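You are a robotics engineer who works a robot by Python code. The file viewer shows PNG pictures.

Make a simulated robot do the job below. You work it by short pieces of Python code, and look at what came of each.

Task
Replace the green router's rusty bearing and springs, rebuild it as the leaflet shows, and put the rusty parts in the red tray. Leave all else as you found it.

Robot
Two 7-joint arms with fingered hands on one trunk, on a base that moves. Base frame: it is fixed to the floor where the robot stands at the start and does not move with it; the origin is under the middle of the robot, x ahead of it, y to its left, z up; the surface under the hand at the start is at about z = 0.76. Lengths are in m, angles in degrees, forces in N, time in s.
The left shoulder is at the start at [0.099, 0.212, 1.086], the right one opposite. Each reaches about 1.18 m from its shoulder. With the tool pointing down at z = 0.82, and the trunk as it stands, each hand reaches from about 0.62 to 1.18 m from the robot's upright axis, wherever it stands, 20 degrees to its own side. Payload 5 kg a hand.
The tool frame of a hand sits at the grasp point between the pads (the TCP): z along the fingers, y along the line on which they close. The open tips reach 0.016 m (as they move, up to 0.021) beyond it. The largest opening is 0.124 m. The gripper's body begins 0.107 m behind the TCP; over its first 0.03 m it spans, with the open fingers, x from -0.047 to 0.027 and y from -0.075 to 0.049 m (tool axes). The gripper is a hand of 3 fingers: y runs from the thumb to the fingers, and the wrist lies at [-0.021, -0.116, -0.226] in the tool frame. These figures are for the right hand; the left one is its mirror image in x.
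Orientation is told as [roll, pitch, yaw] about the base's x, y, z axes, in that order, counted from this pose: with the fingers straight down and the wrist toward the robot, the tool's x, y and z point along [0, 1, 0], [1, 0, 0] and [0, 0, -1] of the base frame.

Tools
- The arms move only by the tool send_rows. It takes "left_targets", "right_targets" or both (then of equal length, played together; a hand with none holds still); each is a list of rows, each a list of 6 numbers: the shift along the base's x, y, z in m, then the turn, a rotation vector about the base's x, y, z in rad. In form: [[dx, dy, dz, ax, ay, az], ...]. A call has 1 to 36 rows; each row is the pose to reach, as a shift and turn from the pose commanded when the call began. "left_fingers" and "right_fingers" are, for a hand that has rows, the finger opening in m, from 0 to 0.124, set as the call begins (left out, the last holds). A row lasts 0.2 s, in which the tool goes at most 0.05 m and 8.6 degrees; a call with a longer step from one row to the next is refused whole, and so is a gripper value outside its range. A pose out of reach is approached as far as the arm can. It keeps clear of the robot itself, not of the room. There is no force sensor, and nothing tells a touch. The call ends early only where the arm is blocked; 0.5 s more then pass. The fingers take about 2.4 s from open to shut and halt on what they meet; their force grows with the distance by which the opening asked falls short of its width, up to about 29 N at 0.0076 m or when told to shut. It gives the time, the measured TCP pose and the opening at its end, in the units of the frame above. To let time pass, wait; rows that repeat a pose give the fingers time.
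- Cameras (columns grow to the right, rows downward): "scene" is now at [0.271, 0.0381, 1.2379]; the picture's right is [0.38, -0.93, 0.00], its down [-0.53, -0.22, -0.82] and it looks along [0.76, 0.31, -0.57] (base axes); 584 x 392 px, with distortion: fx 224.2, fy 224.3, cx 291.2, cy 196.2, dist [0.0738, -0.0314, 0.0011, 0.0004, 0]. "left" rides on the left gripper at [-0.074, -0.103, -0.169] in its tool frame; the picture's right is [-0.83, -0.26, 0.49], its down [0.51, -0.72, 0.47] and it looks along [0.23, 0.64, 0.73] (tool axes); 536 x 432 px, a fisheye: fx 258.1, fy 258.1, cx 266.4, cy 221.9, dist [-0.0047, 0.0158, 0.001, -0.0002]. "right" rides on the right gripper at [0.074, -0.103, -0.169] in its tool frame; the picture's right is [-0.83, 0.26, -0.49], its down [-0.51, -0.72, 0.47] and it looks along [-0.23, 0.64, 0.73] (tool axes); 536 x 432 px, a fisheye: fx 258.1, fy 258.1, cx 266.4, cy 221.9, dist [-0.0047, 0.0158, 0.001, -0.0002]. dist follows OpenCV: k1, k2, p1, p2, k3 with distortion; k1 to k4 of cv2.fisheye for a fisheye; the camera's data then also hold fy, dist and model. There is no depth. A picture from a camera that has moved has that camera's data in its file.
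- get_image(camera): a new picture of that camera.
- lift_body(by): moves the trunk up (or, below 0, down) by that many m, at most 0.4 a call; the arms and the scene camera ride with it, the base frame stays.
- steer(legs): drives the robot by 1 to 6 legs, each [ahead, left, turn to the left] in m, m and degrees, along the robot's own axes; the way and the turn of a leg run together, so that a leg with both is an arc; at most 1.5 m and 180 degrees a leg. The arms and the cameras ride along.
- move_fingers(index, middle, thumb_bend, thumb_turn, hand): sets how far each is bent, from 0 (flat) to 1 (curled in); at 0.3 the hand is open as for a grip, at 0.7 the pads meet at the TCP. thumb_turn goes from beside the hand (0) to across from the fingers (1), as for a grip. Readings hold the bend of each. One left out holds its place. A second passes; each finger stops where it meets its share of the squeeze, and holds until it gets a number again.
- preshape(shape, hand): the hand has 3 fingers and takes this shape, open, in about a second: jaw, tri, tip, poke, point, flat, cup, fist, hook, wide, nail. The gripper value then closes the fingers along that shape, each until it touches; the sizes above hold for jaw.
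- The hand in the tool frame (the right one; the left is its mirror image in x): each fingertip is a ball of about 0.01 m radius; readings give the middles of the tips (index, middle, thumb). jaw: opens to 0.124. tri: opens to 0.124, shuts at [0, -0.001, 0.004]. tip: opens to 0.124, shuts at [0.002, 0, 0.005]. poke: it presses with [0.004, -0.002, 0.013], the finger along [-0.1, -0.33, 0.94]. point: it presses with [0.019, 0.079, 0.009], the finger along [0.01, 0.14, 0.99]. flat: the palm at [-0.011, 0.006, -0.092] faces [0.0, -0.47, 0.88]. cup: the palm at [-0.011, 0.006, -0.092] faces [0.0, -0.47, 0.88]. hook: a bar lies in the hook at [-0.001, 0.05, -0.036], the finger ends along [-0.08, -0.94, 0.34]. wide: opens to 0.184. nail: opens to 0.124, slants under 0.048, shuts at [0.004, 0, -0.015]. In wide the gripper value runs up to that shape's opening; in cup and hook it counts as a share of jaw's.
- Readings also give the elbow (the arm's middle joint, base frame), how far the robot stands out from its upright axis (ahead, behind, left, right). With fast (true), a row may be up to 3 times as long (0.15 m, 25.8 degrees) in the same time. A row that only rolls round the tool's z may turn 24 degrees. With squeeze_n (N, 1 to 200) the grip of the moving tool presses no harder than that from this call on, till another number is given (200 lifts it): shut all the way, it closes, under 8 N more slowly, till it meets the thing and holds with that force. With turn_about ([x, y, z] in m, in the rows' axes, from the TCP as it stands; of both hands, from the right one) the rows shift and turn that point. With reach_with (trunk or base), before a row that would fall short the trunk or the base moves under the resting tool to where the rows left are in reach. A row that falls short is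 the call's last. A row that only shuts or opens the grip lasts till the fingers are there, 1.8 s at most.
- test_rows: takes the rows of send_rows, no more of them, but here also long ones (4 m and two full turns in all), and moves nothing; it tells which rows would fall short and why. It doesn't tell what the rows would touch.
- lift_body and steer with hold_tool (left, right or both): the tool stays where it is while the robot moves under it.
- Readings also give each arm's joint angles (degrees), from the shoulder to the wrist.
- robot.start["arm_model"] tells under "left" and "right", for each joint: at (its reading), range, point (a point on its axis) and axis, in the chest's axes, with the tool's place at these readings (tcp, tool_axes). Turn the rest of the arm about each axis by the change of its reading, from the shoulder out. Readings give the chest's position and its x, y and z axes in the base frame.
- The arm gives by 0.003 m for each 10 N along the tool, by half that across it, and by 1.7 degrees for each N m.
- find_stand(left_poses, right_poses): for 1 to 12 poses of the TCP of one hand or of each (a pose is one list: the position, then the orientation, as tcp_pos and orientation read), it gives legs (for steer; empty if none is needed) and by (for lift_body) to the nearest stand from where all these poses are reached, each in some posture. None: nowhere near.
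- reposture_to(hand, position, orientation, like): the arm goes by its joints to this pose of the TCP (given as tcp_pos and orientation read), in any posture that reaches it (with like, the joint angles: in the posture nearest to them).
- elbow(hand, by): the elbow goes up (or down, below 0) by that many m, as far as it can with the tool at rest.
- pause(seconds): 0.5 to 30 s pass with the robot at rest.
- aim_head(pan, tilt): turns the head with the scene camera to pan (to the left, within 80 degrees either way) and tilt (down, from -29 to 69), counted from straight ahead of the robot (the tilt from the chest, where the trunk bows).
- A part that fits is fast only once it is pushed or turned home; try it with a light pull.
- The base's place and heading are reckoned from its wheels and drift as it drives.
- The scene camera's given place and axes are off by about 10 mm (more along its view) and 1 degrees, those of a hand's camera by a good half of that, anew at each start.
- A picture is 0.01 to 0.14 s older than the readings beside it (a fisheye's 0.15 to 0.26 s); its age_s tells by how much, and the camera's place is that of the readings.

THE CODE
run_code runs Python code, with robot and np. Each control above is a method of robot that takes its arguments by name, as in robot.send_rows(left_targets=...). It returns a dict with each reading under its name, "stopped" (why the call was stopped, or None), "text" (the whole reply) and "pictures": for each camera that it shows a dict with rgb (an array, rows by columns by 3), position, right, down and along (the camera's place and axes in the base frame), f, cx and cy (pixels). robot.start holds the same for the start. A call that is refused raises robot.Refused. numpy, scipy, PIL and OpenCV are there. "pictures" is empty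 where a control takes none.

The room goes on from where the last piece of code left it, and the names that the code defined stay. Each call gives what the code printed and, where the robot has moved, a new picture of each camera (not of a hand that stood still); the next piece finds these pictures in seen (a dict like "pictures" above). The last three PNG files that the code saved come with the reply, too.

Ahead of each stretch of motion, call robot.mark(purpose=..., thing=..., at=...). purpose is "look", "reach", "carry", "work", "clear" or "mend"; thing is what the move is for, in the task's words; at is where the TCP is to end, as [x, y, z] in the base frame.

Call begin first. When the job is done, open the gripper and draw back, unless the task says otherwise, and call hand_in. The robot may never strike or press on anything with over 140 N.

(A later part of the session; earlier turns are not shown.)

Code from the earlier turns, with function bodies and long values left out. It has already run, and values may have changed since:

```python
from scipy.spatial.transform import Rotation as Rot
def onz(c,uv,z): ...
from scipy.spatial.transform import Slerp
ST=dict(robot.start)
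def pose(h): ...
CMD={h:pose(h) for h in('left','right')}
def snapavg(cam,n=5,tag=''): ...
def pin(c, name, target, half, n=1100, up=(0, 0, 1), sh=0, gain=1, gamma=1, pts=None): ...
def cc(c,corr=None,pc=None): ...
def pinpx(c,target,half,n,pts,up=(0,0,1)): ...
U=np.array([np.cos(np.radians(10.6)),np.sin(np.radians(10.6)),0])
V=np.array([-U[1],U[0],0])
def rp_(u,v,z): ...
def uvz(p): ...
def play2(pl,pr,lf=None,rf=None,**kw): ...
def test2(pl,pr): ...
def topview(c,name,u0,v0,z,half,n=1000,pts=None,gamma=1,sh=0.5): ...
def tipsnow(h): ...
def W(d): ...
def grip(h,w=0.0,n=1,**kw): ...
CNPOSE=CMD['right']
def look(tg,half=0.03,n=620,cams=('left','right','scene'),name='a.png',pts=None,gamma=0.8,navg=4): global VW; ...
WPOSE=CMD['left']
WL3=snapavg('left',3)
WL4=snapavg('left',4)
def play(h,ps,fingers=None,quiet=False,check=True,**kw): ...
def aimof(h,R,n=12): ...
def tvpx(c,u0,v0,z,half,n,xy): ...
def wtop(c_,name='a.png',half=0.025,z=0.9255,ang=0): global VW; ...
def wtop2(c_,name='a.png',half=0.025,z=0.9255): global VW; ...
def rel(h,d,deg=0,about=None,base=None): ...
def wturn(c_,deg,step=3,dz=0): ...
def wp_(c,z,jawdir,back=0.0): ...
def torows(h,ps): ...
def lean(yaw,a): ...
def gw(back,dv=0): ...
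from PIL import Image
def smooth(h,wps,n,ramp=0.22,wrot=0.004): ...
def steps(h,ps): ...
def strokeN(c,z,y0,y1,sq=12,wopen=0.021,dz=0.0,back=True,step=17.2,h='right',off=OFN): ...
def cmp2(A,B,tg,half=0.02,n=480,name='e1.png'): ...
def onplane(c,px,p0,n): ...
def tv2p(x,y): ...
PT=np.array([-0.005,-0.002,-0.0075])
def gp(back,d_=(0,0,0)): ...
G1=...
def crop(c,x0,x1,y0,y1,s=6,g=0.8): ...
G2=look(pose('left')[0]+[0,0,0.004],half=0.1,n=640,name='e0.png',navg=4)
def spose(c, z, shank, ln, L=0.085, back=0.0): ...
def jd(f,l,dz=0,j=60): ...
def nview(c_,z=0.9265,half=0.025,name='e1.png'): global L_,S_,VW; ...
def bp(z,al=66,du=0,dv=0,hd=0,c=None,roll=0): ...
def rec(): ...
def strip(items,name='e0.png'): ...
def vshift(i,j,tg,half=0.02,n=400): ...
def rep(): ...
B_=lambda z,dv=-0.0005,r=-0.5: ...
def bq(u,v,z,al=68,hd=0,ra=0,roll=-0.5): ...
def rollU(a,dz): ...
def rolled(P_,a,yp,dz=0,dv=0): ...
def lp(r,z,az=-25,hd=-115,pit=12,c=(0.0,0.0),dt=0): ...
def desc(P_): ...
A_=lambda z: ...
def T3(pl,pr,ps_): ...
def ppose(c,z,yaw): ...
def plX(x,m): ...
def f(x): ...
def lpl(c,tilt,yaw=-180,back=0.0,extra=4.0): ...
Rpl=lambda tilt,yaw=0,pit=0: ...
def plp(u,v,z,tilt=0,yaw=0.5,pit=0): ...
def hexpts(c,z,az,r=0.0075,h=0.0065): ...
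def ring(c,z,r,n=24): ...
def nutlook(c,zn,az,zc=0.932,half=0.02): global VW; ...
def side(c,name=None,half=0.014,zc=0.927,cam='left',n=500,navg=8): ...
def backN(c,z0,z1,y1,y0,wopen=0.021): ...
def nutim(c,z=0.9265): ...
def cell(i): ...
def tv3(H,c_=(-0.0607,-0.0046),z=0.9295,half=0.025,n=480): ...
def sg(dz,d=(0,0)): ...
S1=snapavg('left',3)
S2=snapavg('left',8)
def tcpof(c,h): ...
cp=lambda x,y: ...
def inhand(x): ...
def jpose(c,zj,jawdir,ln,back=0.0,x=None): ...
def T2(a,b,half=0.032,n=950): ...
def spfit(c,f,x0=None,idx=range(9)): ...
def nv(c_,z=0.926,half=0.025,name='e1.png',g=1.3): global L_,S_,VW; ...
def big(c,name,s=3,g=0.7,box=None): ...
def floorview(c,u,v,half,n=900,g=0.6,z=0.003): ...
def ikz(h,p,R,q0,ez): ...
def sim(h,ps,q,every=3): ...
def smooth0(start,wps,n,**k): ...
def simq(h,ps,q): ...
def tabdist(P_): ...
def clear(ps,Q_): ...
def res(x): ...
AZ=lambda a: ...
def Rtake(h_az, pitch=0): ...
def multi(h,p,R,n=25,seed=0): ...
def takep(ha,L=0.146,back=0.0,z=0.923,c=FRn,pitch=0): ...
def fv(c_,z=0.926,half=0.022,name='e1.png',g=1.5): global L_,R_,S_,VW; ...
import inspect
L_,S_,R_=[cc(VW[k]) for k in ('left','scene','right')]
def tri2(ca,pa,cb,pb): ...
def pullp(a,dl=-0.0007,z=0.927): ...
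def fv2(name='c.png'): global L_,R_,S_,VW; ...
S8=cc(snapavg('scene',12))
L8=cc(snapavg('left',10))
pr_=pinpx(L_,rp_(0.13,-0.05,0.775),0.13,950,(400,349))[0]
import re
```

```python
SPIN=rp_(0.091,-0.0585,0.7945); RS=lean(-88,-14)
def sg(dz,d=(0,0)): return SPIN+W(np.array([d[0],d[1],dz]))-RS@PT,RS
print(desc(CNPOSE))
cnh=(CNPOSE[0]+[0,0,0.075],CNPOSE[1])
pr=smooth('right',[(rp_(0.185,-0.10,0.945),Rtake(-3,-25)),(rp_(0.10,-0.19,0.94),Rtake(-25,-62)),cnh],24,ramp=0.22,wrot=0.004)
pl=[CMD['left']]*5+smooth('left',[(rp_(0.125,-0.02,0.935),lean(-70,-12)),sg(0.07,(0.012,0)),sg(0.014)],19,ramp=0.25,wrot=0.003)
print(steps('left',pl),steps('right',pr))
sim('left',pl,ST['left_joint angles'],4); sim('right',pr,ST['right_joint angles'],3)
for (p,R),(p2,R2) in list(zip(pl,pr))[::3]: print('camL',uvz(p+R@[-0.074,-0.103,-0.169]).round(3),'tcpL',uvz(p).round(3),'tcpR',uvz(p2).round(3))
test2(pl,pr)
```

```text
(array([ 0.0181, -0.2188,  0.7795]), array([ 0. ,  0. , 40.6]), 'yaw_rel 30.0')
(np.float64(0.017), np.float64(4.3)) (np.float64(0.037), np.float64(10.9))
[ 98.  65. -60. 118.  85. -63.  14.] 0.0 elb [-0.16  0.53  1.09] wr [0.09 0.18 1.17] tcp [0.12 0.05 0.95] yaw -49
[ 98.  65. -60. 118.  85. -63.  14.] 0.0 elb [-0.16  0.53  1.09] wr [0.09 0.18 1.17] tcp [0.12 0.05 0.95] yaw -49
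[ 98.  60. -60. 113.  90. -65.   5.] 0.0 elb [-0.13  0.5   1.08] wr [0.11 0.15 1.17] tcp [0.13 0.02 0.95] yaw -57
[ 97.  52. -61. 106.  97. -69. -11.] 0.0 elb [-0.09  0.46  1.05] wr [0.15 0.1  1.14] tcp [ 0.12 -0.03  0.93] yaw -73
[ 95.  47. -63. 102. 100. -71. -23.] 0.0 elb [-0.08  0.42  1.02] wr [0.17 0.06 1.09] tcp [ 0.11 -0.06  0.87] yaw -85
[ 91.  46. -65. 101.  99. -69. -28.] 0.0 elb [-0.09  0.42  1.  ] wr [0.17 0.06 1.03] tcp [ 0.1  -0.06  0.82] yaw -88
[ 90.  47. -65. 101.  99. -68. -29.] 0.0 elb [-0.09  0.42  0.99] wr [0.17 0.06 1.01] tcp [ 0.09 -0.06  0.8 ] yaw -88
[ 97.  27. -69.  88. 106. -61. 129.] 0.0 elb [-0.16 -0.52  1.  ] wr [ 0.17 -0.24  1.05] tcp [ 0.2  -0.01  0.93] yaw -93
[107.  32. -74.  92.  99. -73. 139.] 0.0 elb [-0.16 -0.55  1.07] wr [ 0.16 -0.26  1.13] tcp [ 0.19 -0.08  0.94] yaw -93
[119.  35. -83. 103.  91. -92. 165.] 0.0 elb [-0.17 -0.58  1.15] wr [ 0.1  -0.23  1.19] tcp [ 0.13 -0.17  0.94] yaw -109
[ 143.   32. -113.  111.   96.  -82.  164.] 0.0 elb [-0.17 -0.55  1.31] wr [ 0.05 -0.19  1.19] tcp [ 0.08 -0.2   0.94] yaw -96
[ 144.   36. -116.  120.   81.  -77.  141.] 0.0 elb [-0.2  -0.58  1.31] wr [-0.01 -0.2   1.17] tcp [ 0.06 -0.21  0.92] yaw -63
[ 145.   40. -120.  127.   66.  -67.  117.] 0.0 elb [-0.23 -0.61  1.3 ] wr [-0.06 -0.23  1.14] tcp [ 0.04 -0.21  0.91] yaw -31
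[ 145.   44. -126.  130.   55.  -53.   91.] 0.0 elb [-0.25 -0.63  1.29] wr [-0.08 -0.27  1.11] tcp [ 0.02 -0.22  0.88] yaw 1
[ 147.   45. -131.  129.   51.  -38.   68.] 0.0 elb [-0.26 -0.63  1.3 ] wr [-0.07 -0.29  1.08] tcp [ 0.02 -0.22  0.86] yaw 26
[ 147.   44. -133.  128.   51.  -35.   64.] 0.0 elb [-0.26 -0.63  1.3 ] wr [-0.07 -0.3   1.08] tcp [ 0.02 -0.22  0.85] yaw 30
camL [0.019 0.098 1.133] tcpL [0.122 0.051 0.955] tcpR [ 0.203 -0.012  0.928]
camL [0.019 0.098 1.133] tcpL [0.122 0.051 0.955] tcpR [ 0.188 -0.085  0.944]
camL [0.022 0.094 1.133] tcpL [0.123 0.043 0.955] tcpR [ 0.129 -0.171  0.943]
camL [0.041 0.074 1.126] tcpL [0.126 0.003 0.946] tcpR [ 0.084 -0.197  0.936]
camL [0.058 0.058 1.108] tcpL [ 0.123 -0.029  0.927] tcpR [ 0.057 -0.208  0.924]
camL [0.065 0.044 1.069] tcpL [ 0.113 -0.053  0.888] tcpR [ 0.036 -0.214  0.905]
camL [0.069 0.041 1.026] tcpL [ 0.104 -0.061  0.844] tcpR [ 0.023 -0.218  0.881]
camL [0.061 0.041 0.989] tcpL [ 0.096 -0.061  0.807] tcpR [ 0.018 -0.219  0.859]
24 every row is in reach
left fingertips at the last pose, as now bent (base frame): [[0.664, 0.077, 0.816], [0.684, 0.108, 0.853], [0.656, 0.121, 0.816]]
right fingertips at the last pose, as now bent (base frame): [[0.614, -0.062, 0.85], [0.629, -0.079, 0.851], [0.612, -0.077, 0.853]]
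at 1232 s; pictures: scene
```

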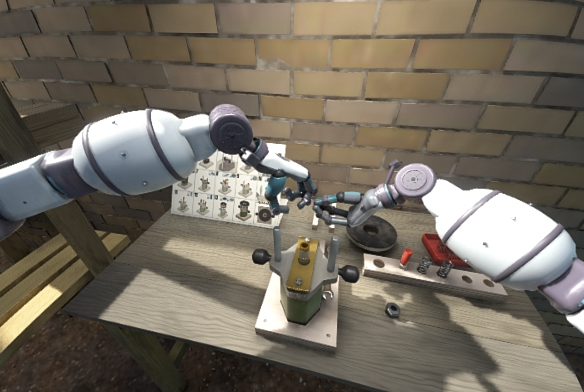

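```python
R0=CMD['right'][1]; print(np.degrees(Rot.from_matrix(cnh[1]@R0.T).magnitude()))
sl=Slerp([0,1],Rot.from_matrix([R0,cnh[1]]))
pr=smooth('right',[(rp_(0.175,-0.10,0.94),sl([0.22]).as_matrix()[0]),(rp_(0.09,-0.195,0.93),sl([0.62]).as_matrix()[0]),cnh],26,ramp=0.22,wrot=0.004)
print(steps('right',pr)); sim('right',pr,ST['right_joint angles'],3)
for p,R in pr[::2]: print('tcp',uvz(p).round(3),'z',np.array([R[:,2]@U,R[:,2]@V,R[2,2]]).round(2),'lowest',min((p+R@np.array(c))[2] for c in [(0,0.035,0),(0,0.06,-0.05),(0,0.05,-0.12),(0.074,-0.103,-0.169),(-0.047,0.049,-0.12),(0.03,0.049,-0.12)]).round(3))
```

```text
139.90340084326138
(np.float64(0.02), np.float64(6.6))
[ 97.  27. -68.  87. 106. -61. 128.] 0.0 elb [-0.16 -0.52  0.99] wr [ 0.17 -0.23  1.04] tcp [ 0.2  -0.01  0.93] yaw -31
[ 99.  29. -68.  87. 106. -66. 118.] 0.0 elb [-0.17 -0.53  1.01] wr [ 0.18 -0.26  1.06] tcp [ 0.19 -0.05  0.93] yaw -27
[101.  33. -68.  89. 104. -73. 102.] 0.0 elb [-0.18 -0.56  1.03] wr [ 0.17 -0.3   1.1 ] tcp [ 0.18 -0.1   0.94] yaw -21
[103.  36. -69.  93.  99. -76.  86.] 0.0 elb [-0.2  -0.58  1.05] wr [ 0.15 -0.32  1.12] tcp [ 0.15 -0.14  0.94] yaw -14
[104.  41. -70. 100.  93. -76.  73.] 0.0 elb [-0.22 -0.61  1.07] wr [ 0.12 -0.33  1.14] tcp [ 0.12 -0.18  0.93] yaw -6
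[105.  45. -71. 108.  86. -75.  62.] 0.0 elb [-0.24 -0.63  1.08] wr [ 0.07 -0.32  1.15] tcp [ 0.09 -0.2   0.93] yaw 2
[105.  48. -73. 116.  76. -71.  51.] 0.0 elb [-0.26 -0.65  1.08] wr [ 0.02 -0.31  1.14] tcp [ 0.06 -0.21  0.91] yaw 12
[103.  52. -76. 124.  64. -66.  42.] 0.0 elb [-0.29 -0.66  1.07] wr [-0.04 -0.3   1.11] tcp [ 0.03 -0.22  0.88] yaw 23
[101.  53. -78. 128.  56. -63.  37.] 0.0 elb [-0.31 -0.67  1.06] wr [-0.07 -0.3   1.08] tcp [ 0.02 -0.22  0.86] yaw 30
[101.  53. -78. 128.  55. -63.  37.] 0.0 elb [-0.31 -0.67  1.06] wr [-0.07 -0.3   1.08] tcp [ 0.02 -0.22  0.85] yaw 30
tcp [ 0.203 -0.01   0.927] z [ 0.03  1.   -0.  ] lowest 0.867
tcp [ 0.199 -0.029  0.931] z [-0.03  1.   -0.04] lowest 0.873
tcp [ 0.188 -0.064  0.937] z [-0.15  0.98 -0.13] lowest 0.885
tcp [ 0.175 -0.099  0.94 ] z [-0.27  0.93 -0.24] lowest 0.897
tcp [ 0.159 -0.129  0.939] z [-0.36  0.86 -0.37] lowest 0.907
tcp [ 0.139 -0.155  0.938] z [-0.42  0.76 -0.5 ] lowest 0.912
tcp [ 0.116 -0.176  0.935] z [-0.44  0.64 -0.63] lowest 0.913
tcp [ 0.095 -0.192  0.931] z [-0.42  0.52 -0.74] lowest 0.914
tcp [ 0.077 -0.202  0.924] z [-0.37  0.38 -0.84] lowest 0.911
tcp [ 0.059 -0.211  0.909] z [-0.29  0.26 -0.92] lowest 0.901
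tcp [ 0.041 -0.217  0.888] z [-0.18  0.13 -0.97] lowest 0.884
tcp [ 0.026 -0.219  0.867] z [-0.07  0.04 -1.  ] lowest 0.865
tcp [ 0.019 -0.219  0.856] z [-0.01  0.   -1.  ] lowest 0.855
at 1232 s; pictures: none, as the robot has not moved
```

```python
pl=[CMD['left']]*6+smooth('left',[(rp_(0.125,-0.02,0.935),lean(-70,-12)),sg(0.07,(0.012,0)),sg(0.016)],20,ramp=0.25,wrot=0.003)
robot.mark(purpose='mend',thing='spanner',at=list(map(float,sg(0)[0])))
if test2(pl,pr):
    play2(pl,pr,rf=0.048)
    N0={k:snapavg(k,6) for k in ('left','scene','right')}; L_,S_,R_=[cc(N0[k]) for k in ('left','scene','right')]
    line=np.array([SPIN+t*AZ(2) for t in np.arange(-0.085,0.08,0.005)])
    Image.fromarray(np.hstack([pin(L_,None,SPIN,0.05,950,gamma=0.7,sh=0.6,pts=np.vstack([line,tipsnow('left')])),pin(R_,None,SPIN+[0,0,0.02],0.1,950,gamma=0.8,sh=0.6,pts=np.vstack([line,tipsnow('left')]))])).save('a.png')
    print([uvz(q).round(4) for q in tipsnow('left')],desc(CMD['left']))
```

```text
26 every row is in reach
left fingertips at the last pose, as now bent (base frame): [[0.664, 0.077, 0.818], [0.684, 0.108, 0.855], [0.656, 0.121, 0.818]]
right fingertips at the last pose, as now bent (base frame): [[0.614, -0.062, 0.85], [0.629, -0.079, 0.851], [0.612, -0.077, 0.853]]
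left [0.6598, 0.0996, 0.8017] [-13.7, -0.2, -77.1] w 0.0248 q [89.6, 46.6, -64.8, 100.8, 98.4, -67.9, -28.8] elb [0.394, 0.5357, 0.993] t 1237.9  
right [0.6167, -0.0703, 0.8556] [0.3, 0.0, 40.7] w 0.0455 q [100.4, 53.2, -77.7, 127.8, 55.9, -62.5, 36.6] elb [0.3776, -0.5754, 1.0587] t 1237.9  
[array([ 0.0922, -0.081 ,  0.8183]), array([ 0.1189, -0.0534,  0.8541]), array([ 0.0936, -0.0357,  0.8177])] (array([ 0.0941, -0.0604,  0.802 ]), array([-14. ,   0. , -77.4]), 'yaw_rel -88.0')
at 1238 s; pictures: scene, right, left, a.png
```

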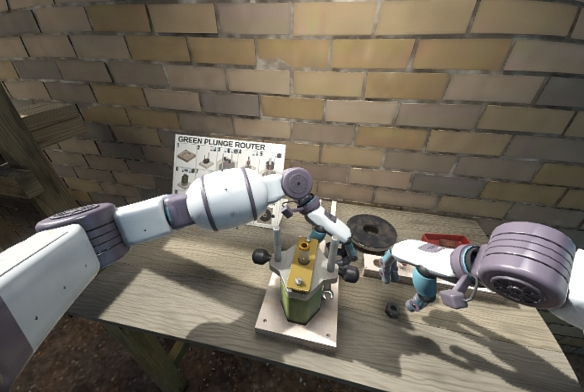

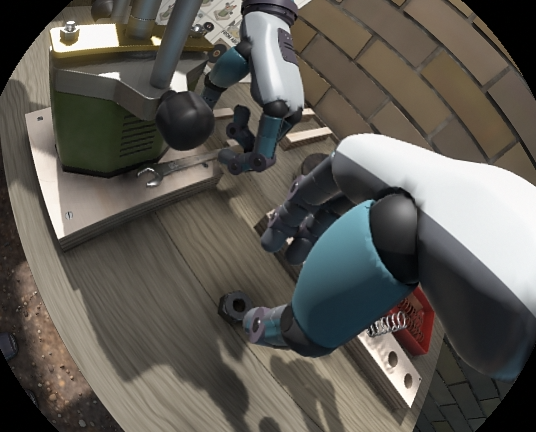

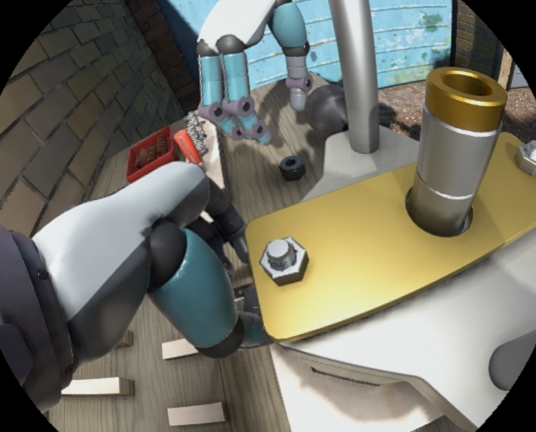

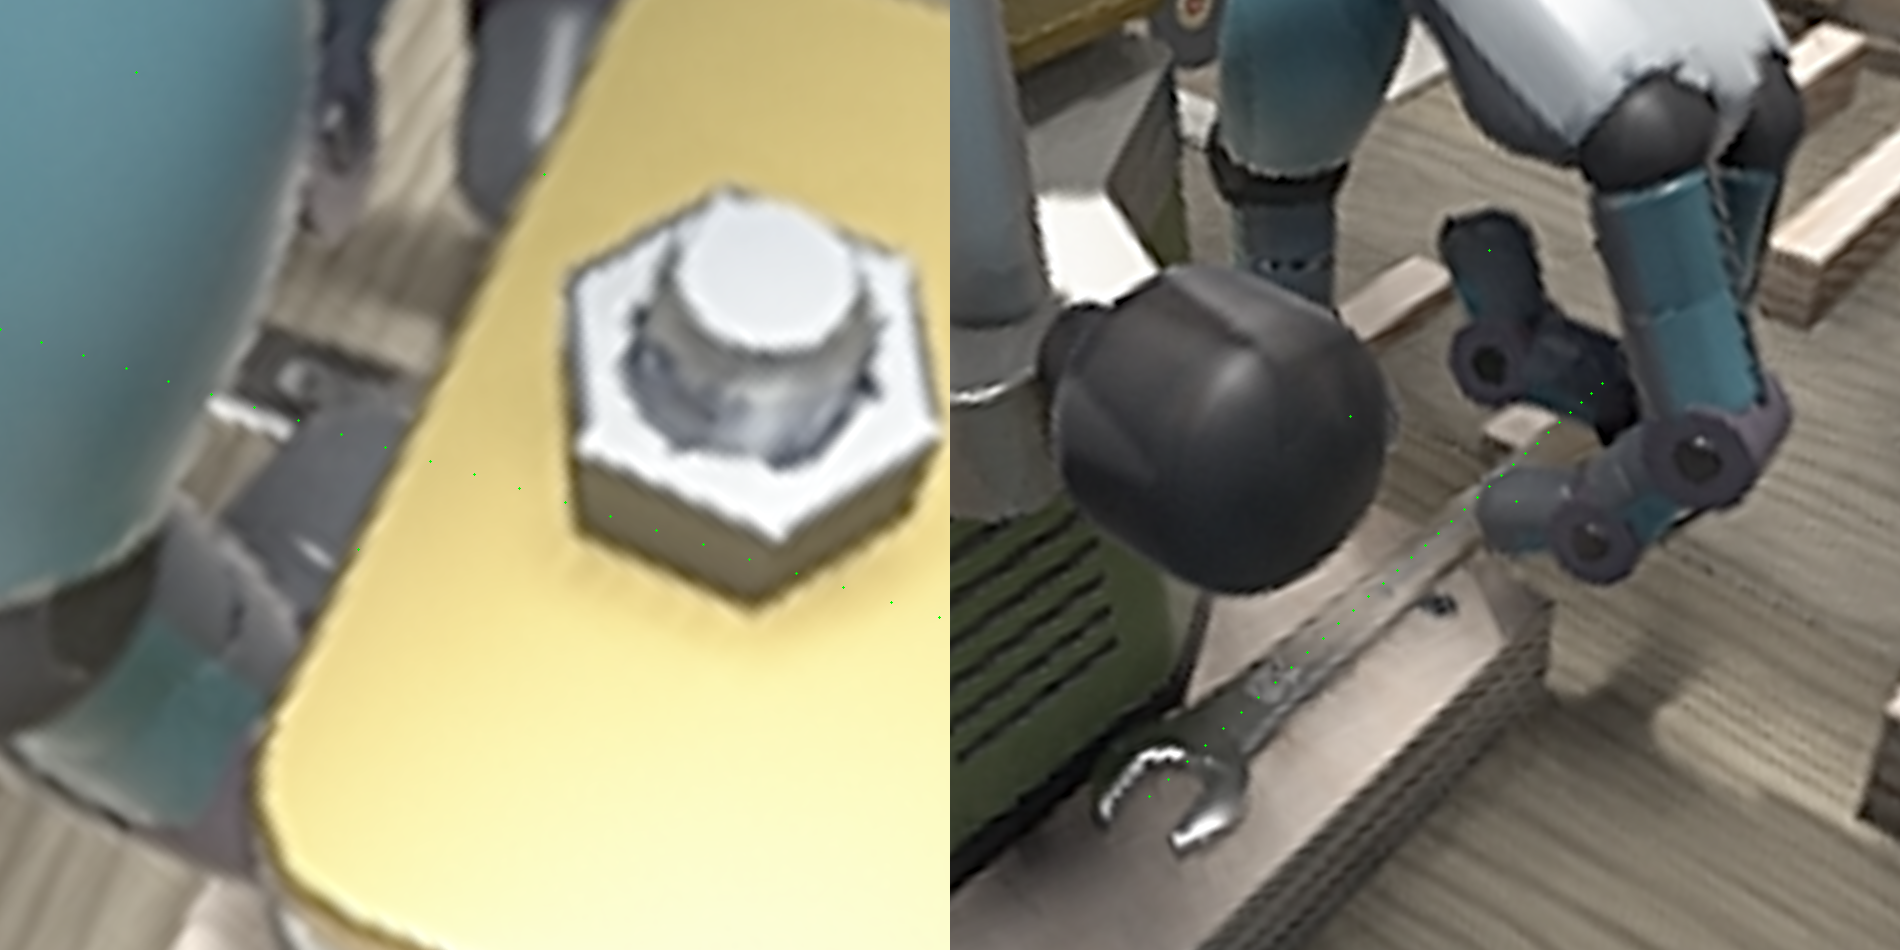

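```python
SPIN=rp_(0.0905,-0.0597,0.7945)
play('left',[sg(0.011),sg(0.005),sg(0.0012),sg(0.0002)],quiet=True)
print(((pose('left')[0]-CMD['left'][0])*1000).round(1))
grip('left',0,n=1,squeeze_n=6)
look(SPIN,0.06,660,name='a.png')
```

```text
[-0.4 -1.2  0.4]
left [0.66, 0.096, 0.7871] [-13.7, -0.1, -77.2] w 0.004 q [88.6, 46.2, -65.0, 100.3, 97.7, -67.2, -29.4] elb [0.3901, 0.5309, 0.9865] t 1241.1  
[[-0.0072, 0.008, -0.0146], [0.0119, -0.0054, -0.0662], [-0.0034, -0.02, -0.0155]] give [-0.3 -1.2  0.9]
at 1241 s; pictures: scene, left, a.png
```

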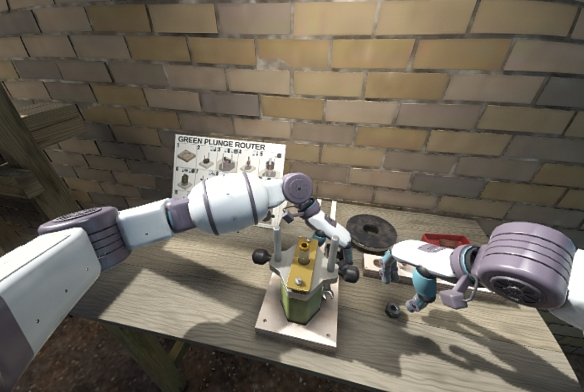

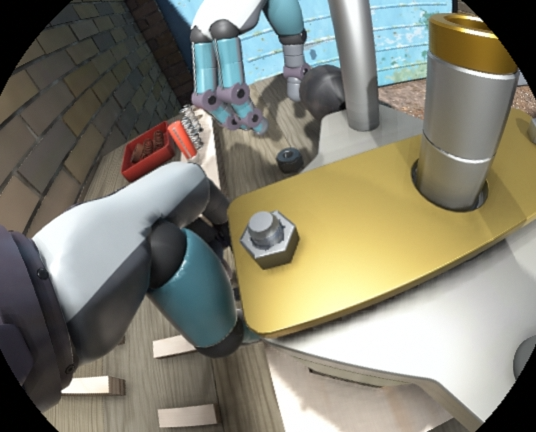

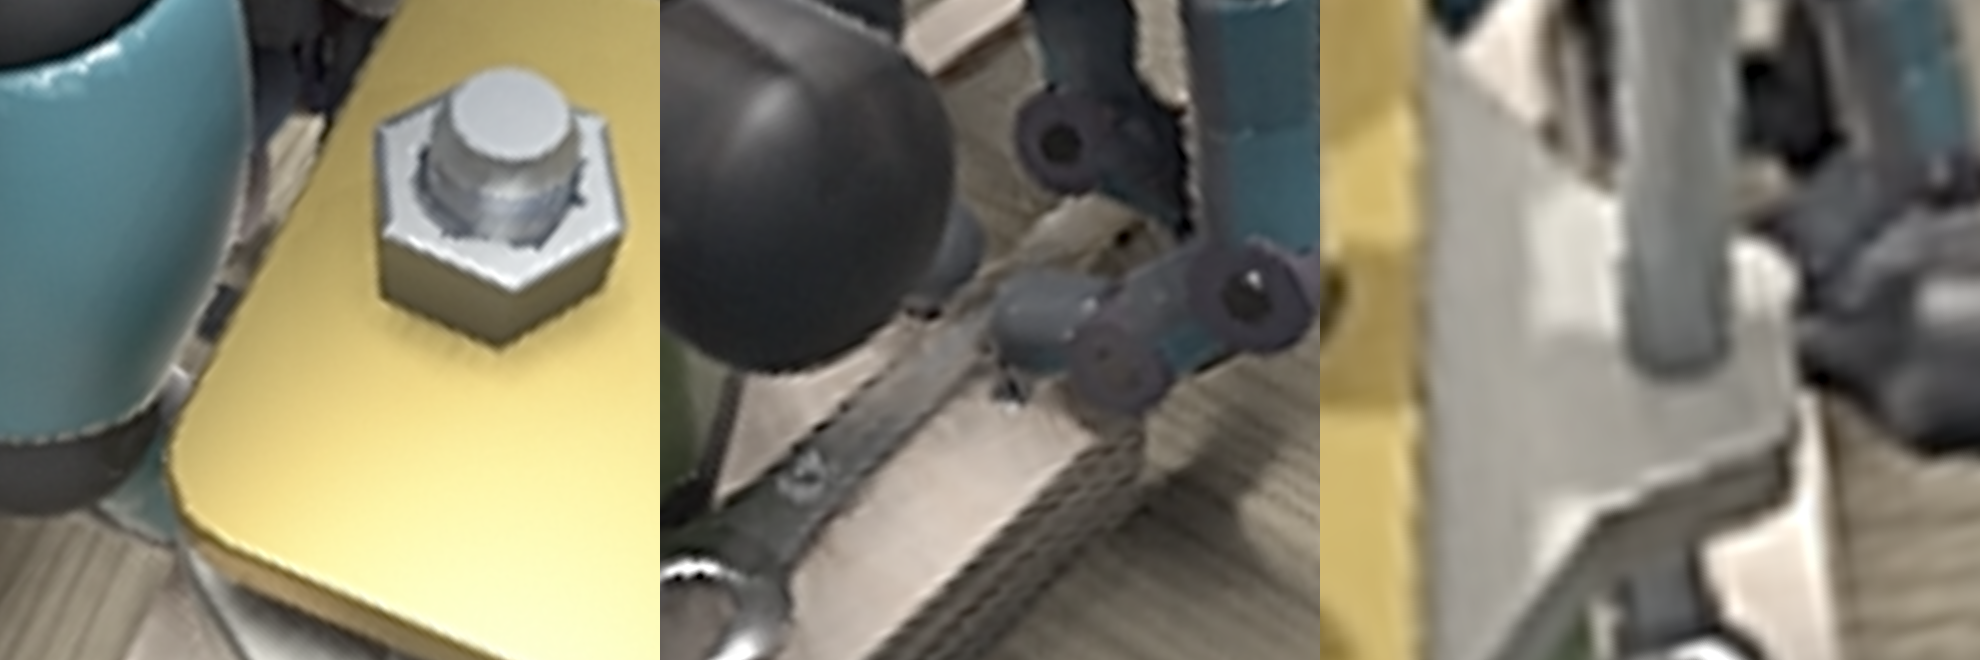

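```python
Rr=cc(snapavg('right',12))
Image.fromarray(np.hstack([pin(Rr,None,SPIN,0.025,950,gamma=0.6,sh=1.0,pts=tipsnow('left')),pin(cc(N0['right']),None,SPIN,0.025,950,gamma=0.6,sh=1.0)])).save('a.png')
for nm in ('G1',):
    print(G1['left']['st']['left_fingertips'], G2['left']['st']['left_fingertips'])
print(S1['st']['left_fingertips'],S2['st']['left_fingertips'],WL3['st']['left_fingertips'],WL4['st']['left_fingertips'])
```

```text
[[-0.006, 0.0108, -0.0149], [0.0128, -0.0049, -0.0642], [-0.0032, -0.0167, -0.0173]] [[-0.0065, 0.0104, -0.0139], [0.0121, -0.0035, -0.0689], [-0.0018, -0.0166, -0.0153]]
[[-0.0062, 0.0108, -0.0138], [0.0131, -0.0058, -0.064], [-0.0025, -0.0164, -0.0164]] [[-0.0057, 0.0106, -0.0125], [0.0128, -0.0021, -0.0712], [-0.0044, -0.0157, -0.0159]] [[-0.0062, 0.011, -0.0132], [0.012, -0.004, -0.0641], [-0.0037, -0.0167, -0.0161]] [[-0.0067, 0.0111, -0.0129], [0.0118, -0.0034, -0.0692], [-0.0037, -0.0167, -0.0161]]
at 1241 s; pictures: a.png
```

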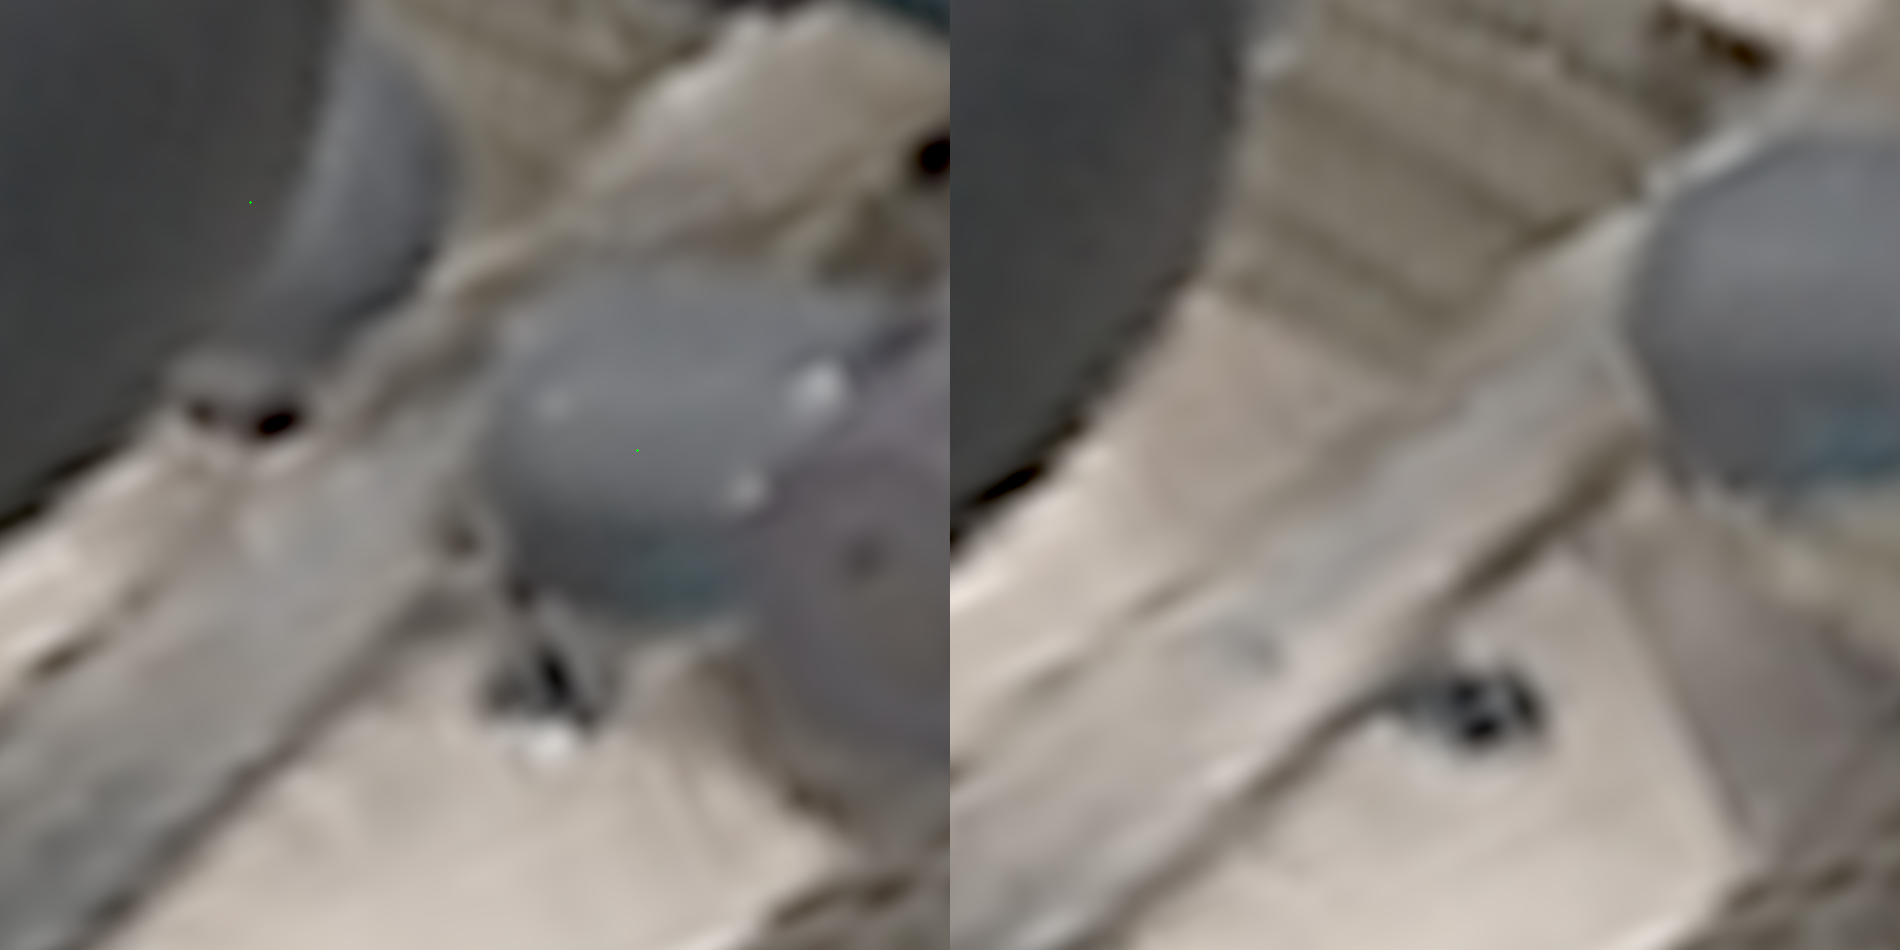

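```python
HOME=rp_(0.0283,0.4882,0.7645); RH_=lean(24,-14)
robot.mark(purpose='carry',thing='spanner',at=list(map(float,HOME-RH_@PT)))
play('left',[sg(0.001),sg(0.004),sg(0.010),sg(0.016,(0.002,-0.001)),sg(0.021,(0.009,-0.002)),sg(0.025,(0.02,-0.002)),sg(0.027,(0.03,-0.002))],fingers=0,squeeze_n=9)
print(ST['left_fingertips'])
N1=look(sg(0.027,(0.02,0))[0],0.11,660,name='a.png')
```

```text
left [0.6905, 0.0998, 0.813] [-14.0, -0.2, -77.3] w 0.0014 q [91.8, 44.5, -64.7, 96.1, 99.9, -69.8, -30.9] elb [0.4064, 0.5258, 1.0028] t 1242.9  
[[-0.0058, 0.009, -0.0128], [0.0121, -0.0026, -0.071], [-0.0024, -0.0185, -0.0155]]
at 1243 s; pictures: scene, left, a.png
```

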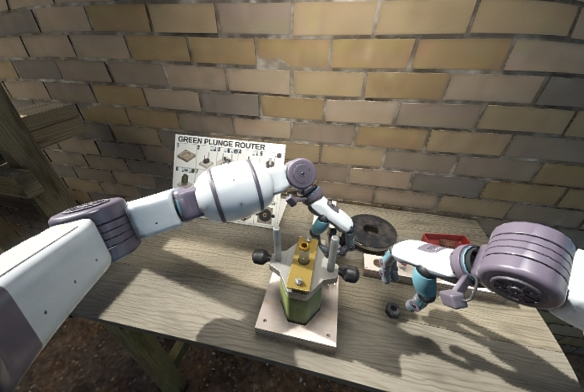

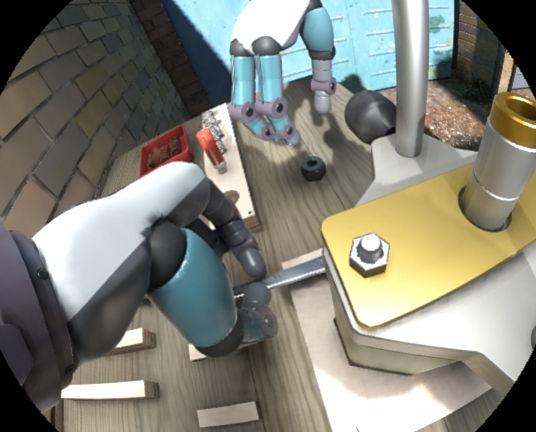

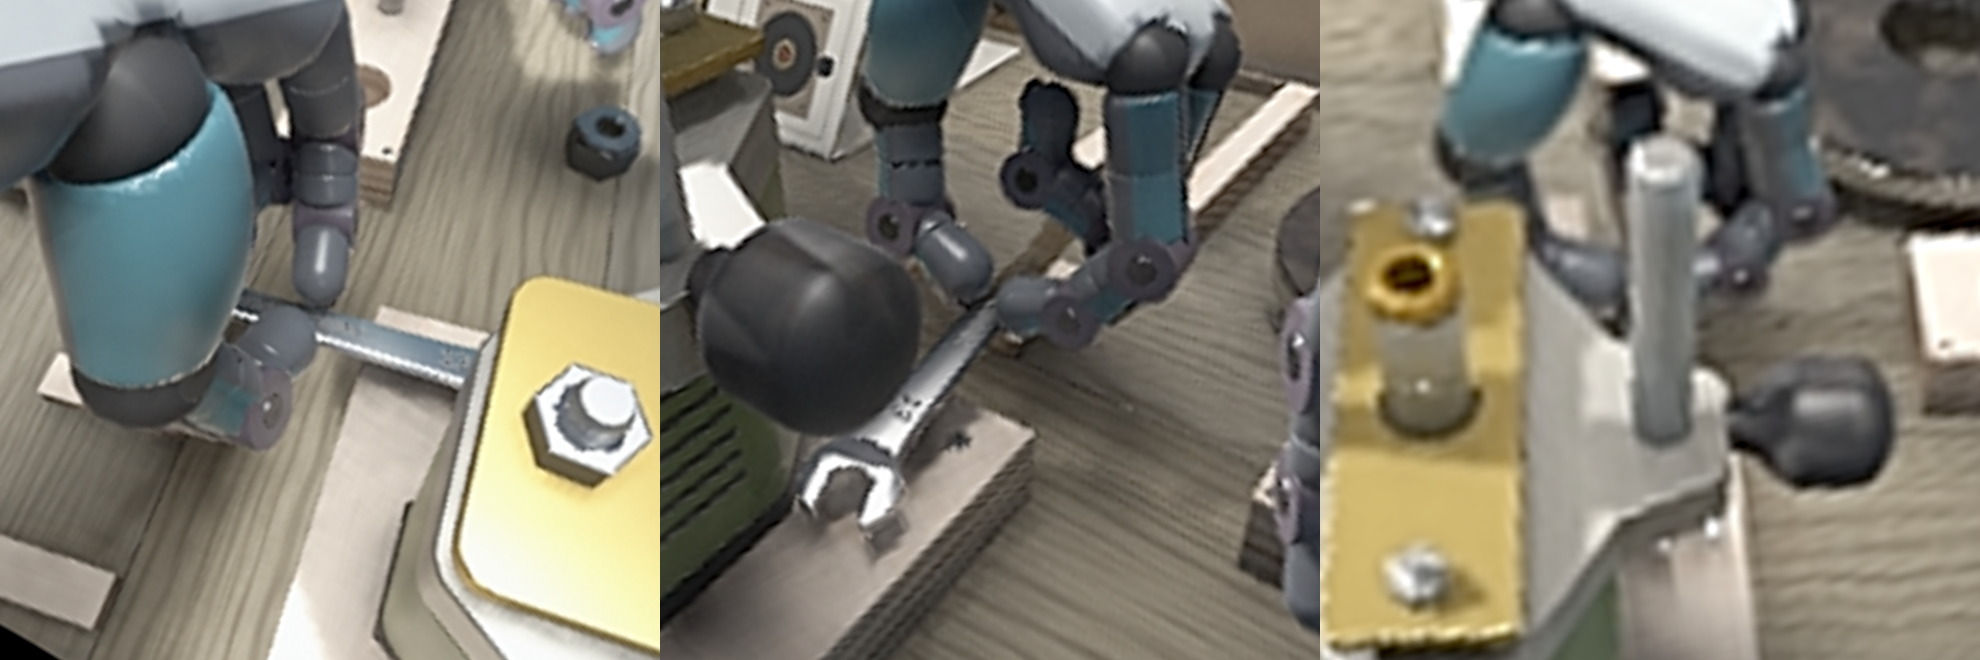

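```python
tg=sg(0.027,(0.02,0))[0]
L_,R_,S_=[cc(N1[k]) for k in ('left','right','scene')]
for nm,a,b in (('left tip',(808-660,505),(1665-1320,545)),('right tip',(872-660,520),(1712-1320,528))):
    X=tri2(R_,pinpx(R_,tg,0.11,660,a)[0],S_,pinpx(S_,tg,0.11,660,b)[0]); print(nm,uvz(X).round(4))
p,R=pose('left'); print('pinch',uvz(p+R@PT).round(4))
pj=pinpx(R_,tg,0.11,660,(845-660,492))[0]
for z in (0.793,0.797,0.801,0.805,0.81,0.815,0.82): X=onz(R_,pj,z); print(z,uvz(X).round(4),np.linalg.norm(X-p-R@PT).round(4))
Image.fromarray(pin(cc(snapavg('right',10)),None,rp_(0.085,-0.062,0.81),0.07,1100,sh=0.8,gamma=0.7)).save('a.png')
```

```text
left tip [ 0.0266 -0.062   0.8093]
right tip [ 0.0355 -0.0772  0.8048]
pinch [ 0.1206 -0.0626  0.8215]
0.793 [ 0.0442 -0.0569  0.793 ] 0.0818
0.797 [ 0.0417 -0.0597  0.797 ] 0.0827
0.801 [ 0.0392 -0.0624  0.801 ] 0.084
0.805 [ 0.0366 -0.0652  0.805 ] 0.0856
0.81 [ 0.0335 -0.0686  0.81  ] 0.0881
0.815 [ 0.0303 -0.0721  0.815 ] 0.091
0.82 [ 0.0272 -0.0755  0.82  ] 0.0944
at 1243 s; pictures: a.png
```

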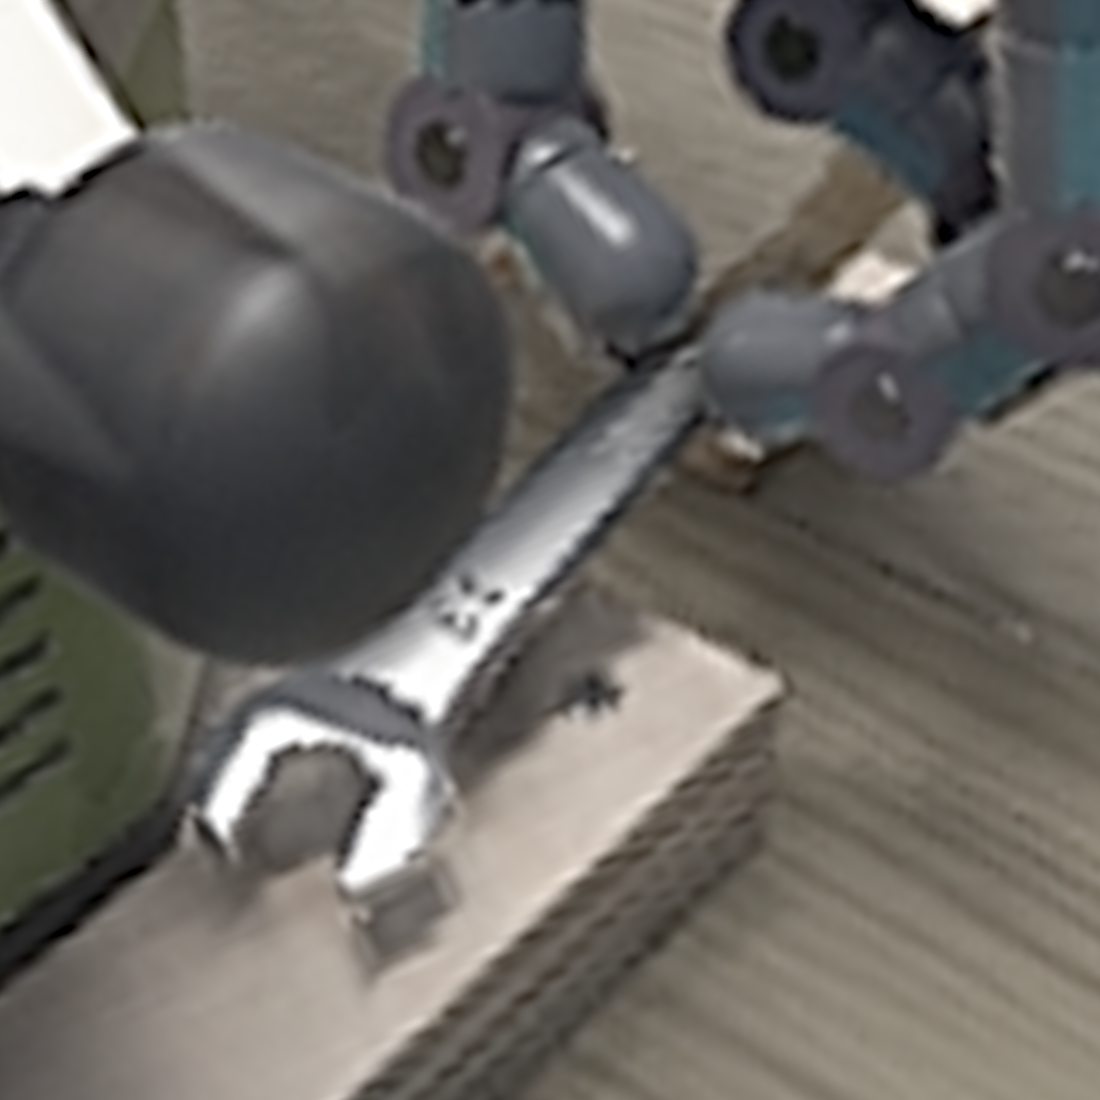

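```python
def pinchp(u,v,z,yaw,ln): R=lean(yaw,ln); return rp_(u,v,z)-R@PT,R
RH_=lean(23.5,-16)
def hg(dz,d=(0,0)): return HOME+W(np.array([d[0],d[1],dz]))-RH_@PT,RH_
wp=[pinchp(0.16,-0.055,0.828,-81,-17),pinchp(0.182,0.02,0.833,-56,-20),pinchp(0.17,0.13,0.83,-30,-20),pinchp(0.115,0.28,0.82,-6,-19),pinchp(0.048,0.44,0.803,17,-17),hg(0.027)]
pl=smooth('left',wp,32,ramp=0.22,wrot=0.003); print(steps('left',pl))
sim('left',pl,ST['left_joint angles'],4)
p,R=pose('left'); hd=R.T@(rp_(0.026,-0.068,0.80)-p); rg_=R.T@(rp_(0.2,-0.06,0.84)-p)
for p,R in pl[::2]: print('head',uvz(p+R@hd).round(3),'ring',uvz(p+R@rg_).round(3),'cam',uvz(p+R@[-0.074,-0.103,-0.169]).round(3))
```

```text
(np.float64(0.027), np.float64(7.5))
[ 92.  44. -65.  96. 100. -70. -31.] 0.0 elb [-0.08  0.4   1.  ] wr [0.2  0.05 1.03] tcp [ 0.13 -0.06  0.81] yaw -88
[ 92.  45. -64.  91. 101. -68. -25.] 0.0 elb [-0.07  0.41  1.  ] wr [0.23 0.08 1.03] tcp [ 0.17 -0.05  0.82] yaw -77
[ 88.  58. -62.  99.  95. -56.  -3.] 0.0 elb [-0.14  0.49  1.03] wr [0.19 0.2  1.03] tcp [0.19 0.04 0.82] yaw -50
[ 83.  72. -61. 108.  84. -45.  19.] 0.0 elb [-0.22  0.57  1.07] wr [0.12 0.28 1.03] tcp [0.17 0.14 0.82] yaw -29
[ 79.  84. -63. 115.  76. -37.  35.] 0.0 elb [-0.29  0.61  1.12] wr [0.05 0.35 1.02] tcp [0.14 0.23 0.82] yaw -15
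[ 75.  95. -67. 119.  65. -29.  54.] 0.0 elb [-0.36  0.63  1.18] wr [-0.01  0.41  1.02] tcp [0.1  0.32 0.81] yaw -1
[ 77. 104. -74. 120.  52. -25.  73.] 0.0 elb [-0.41  0.63  1.23] wr [-0.06  0.47  1.01] tcp [0.07 0.4  0.8 ] yaw 11
[ 80. 108. -83. 120.  42. -24.  85.] 0.0 elb [-0.45  0.63  1.25] wr [-0.1   0.51  1.  ] tcp [0.04 0.48 0.79] yaw 21
[ 81. 109. -85. 119.  41. -24.  88.] 0.0 elb [-0.45  0.63  1.25] wr [-0.11  0.52  0.99] tcp [0.03 0.49 0.78] yaw 23
head [ 0.028 -0.067  0.8  ] ring [ 0.202 -0.059  0.84 ] cam [0.091 0.038 0.995]
head [ 0.047 -0.072  0.805] ring [ 0.221 -0.055  0.841] cam [0.109 0.037 0.999]
head [ 0.07  -0.071  0.813] ring [ 0.242 -0.032  0.843] cam [0.124 0.046 1.004]
head [ 0.092 -0.049  0.82 ] ring [0.249 0.032 0.844] cam [0.12  0.081 1.007]
head [ 0.111 -0.019  0.821] ring [0.246 0.096 0.843] cam [0.112 0.116 1.008]
head [0.119 0.016 0.82 ] ring [0.229 0.154 0.842] cam [0.094 0.148 1.007]
head [0.123 0.052 0.818] ring [0.208 0.208 0.84 ] cam [0.075 0.178 1.005]
head [0.121 0.092 0.815] ring [0.185 0.257 0.838] cam [0.057 0.21  1.003]
head [0.115 0.133 0.812] ring [0.158 0.305 0.835] cam [0.037 0.241 1.   ]
head [0.108 0.175 0.808] ring [0.13  0.35  0.832] cam [0.017 0.271 0.996]
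head [0.101 0.218 0.803] ring [0.103 0.395 0.829] cam [0.    0.302 0.992]
head [0.093 0.262 0.799] ring [0.076 0.438 0.826] cam [-0.016  0.333  0.988]
head [0.085 0.307 0.793] ring [0.049 0.48  0.822] cam [-0.031  0.364  0.983]
head [0.077 0.351 0.786] ring [0.024 0.519 0.817] cam [-0.044  0.394  0.977]
head [0.071 0.384 0.778] ring [0.006 0.547 0.811] cam [-0.052  0.416  0.97 ]
head [0.068 0.4   0.774] ring [-0.003  0.561  0.808] cam [-0.055  0.427  0.966]
at 1243 s; pictures: none, as the robot has not moved
```

```python
play('left',pl); print(ST['left_fingertips'])
N2={k:snapavg(k,6) for k in ('left','scene')}; L_,S_=[cc(N2[k]) for k in ('left','scene')]
hl=np.array([rp_(0.0625,0.4115,0.765)+t*AZ(114) for t in np.arange(0,0.155,0.007)])
Image.fromarray(np.hstack([pin(L_,None,HOME+[0,0,0.02],0.11,950,gamma=0.7,sh=0.6,pts=hl),pin(S_,None,HOME+[0,0,0.02],0.13,950,gamma=0.8,sh=0.6,pts=hl)])).save('a.png')
```

```text
left [0.495, 0.6288, 0.7828] [-15.9, 0.1, 34.2] w 0.0 q [78.4, 109.1, -82.4, 119.2, 39.5, -24.0, 89.6] elb [-0.0008, 0.6735, 1.2559] t 1249.8  
[[-0.007, 0.0065, -0.0139], [0.0121, -0.0026, -0.071], [-0.0017, -0.0194, -0.0146]]
at 1250 s; pictures: scene, left, a.png
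```

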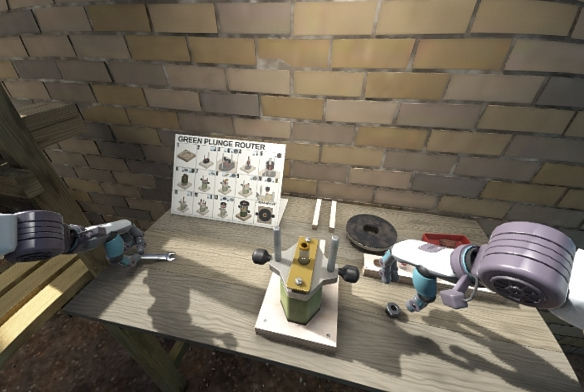

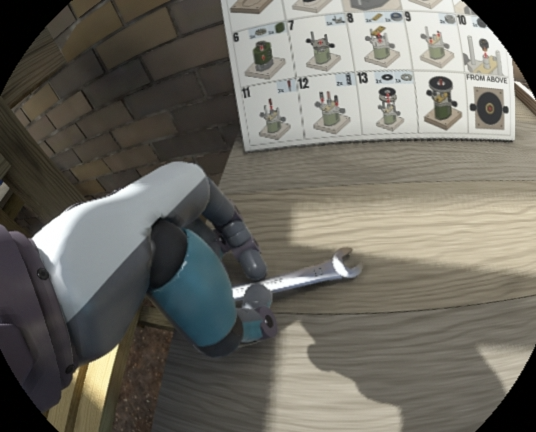

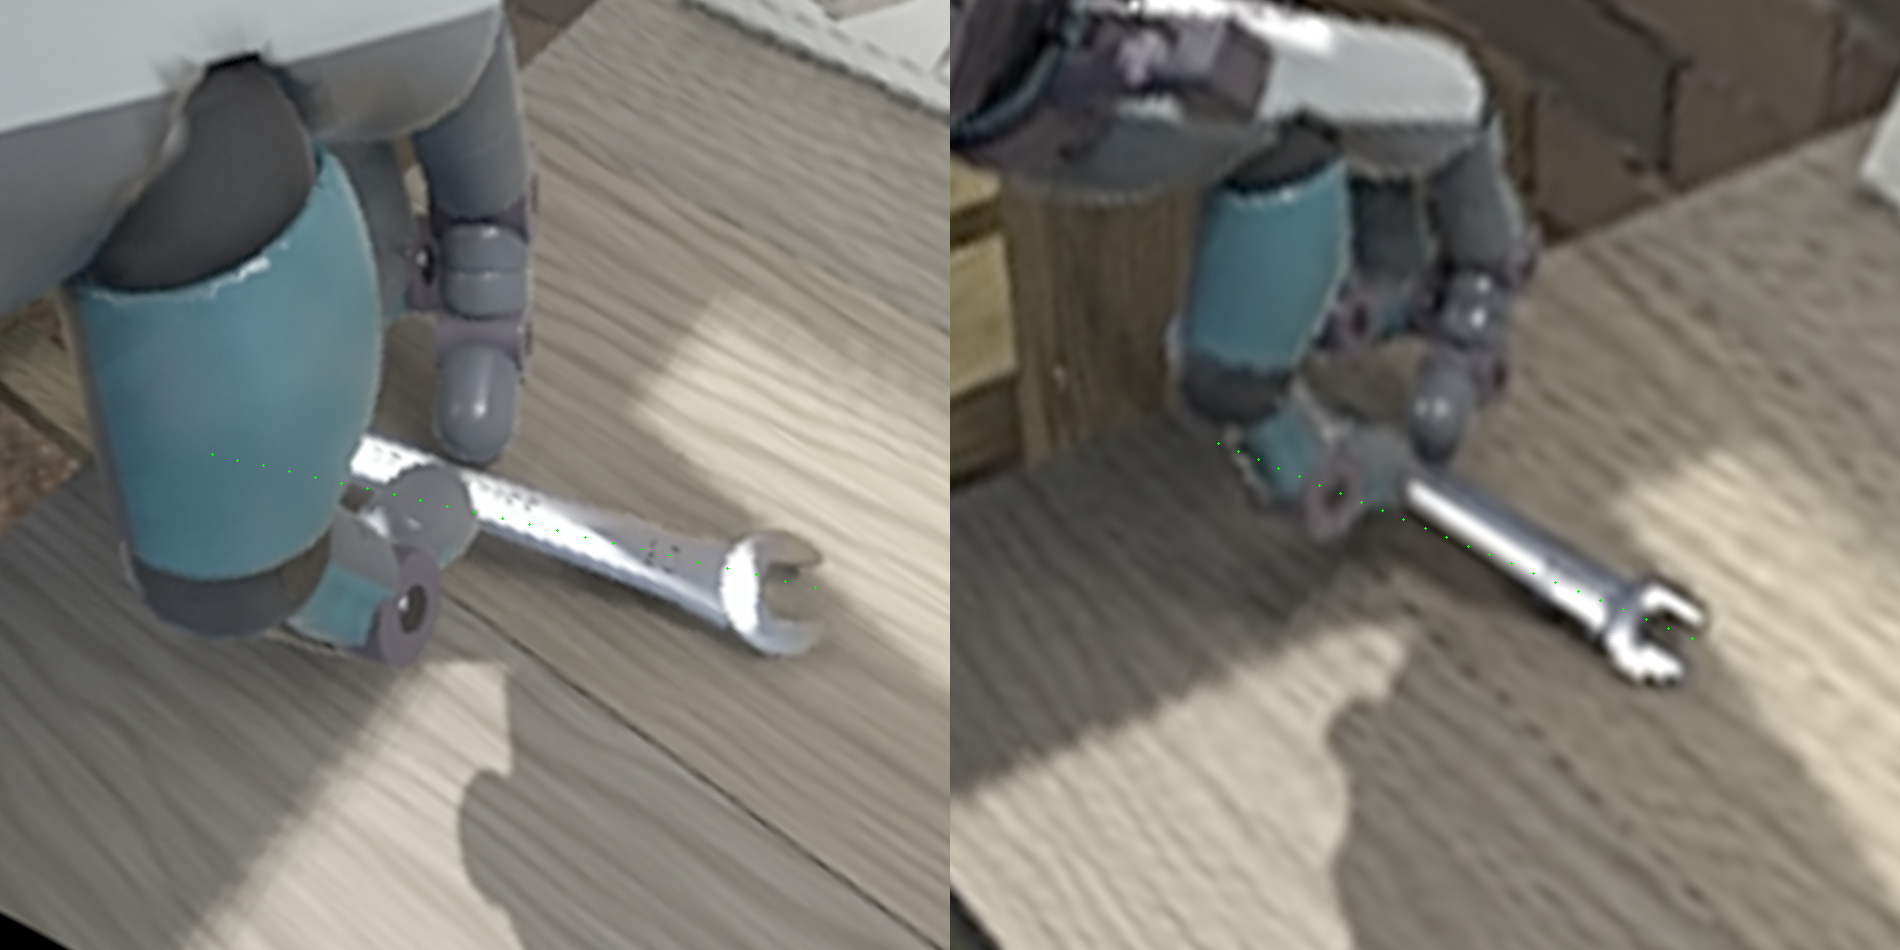

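```python
dd=(0.0015,-0.003)
play('left',[hg(0.023,(0.0005,-0.001)),hg(0.016,(0.001,-0.002)),hg(0.009,dd),hg(0.004,dd),hg(0.0018,dd)],quiet=True)
robot.mark(purpose='clear',thing='spanner',at=list(map(float,hg(0.04,dd)[0])))
play('left',[CMD['left'],hg(0.004,dd),hg(0.012,dd),hg(0.025,dd),hg(0.04,dd)],fingers=0.026)
N3={k:snapavg(k,6) for k in ('left','scene')}; L_,S_=[cc(N3[k]) for k in ('left','scene')]
Image.fromarray(np.hstack([pin(L_,None,HOME+[0,0,0.02],0.11,950,gamma=0.7,sh=0.6,pts=hl),pin(S_,None,HOME+[0,0,0.02],0.13,950,gamma=0.8,sh=0.6,pts=hl)])).save('a.png')
```

```text
left [0.4964, 0.6254, 0.7961] [-15.8, 0.1, 34.3] w 0.0268 q [78.5, 110.0, -80.7, 120.3, 42.5, -25.2, 87.4] elb [-0.0072, 0.6735, 1.2617] t 1253.3  
at 1253 s; pictures: scene, left, a.png
```

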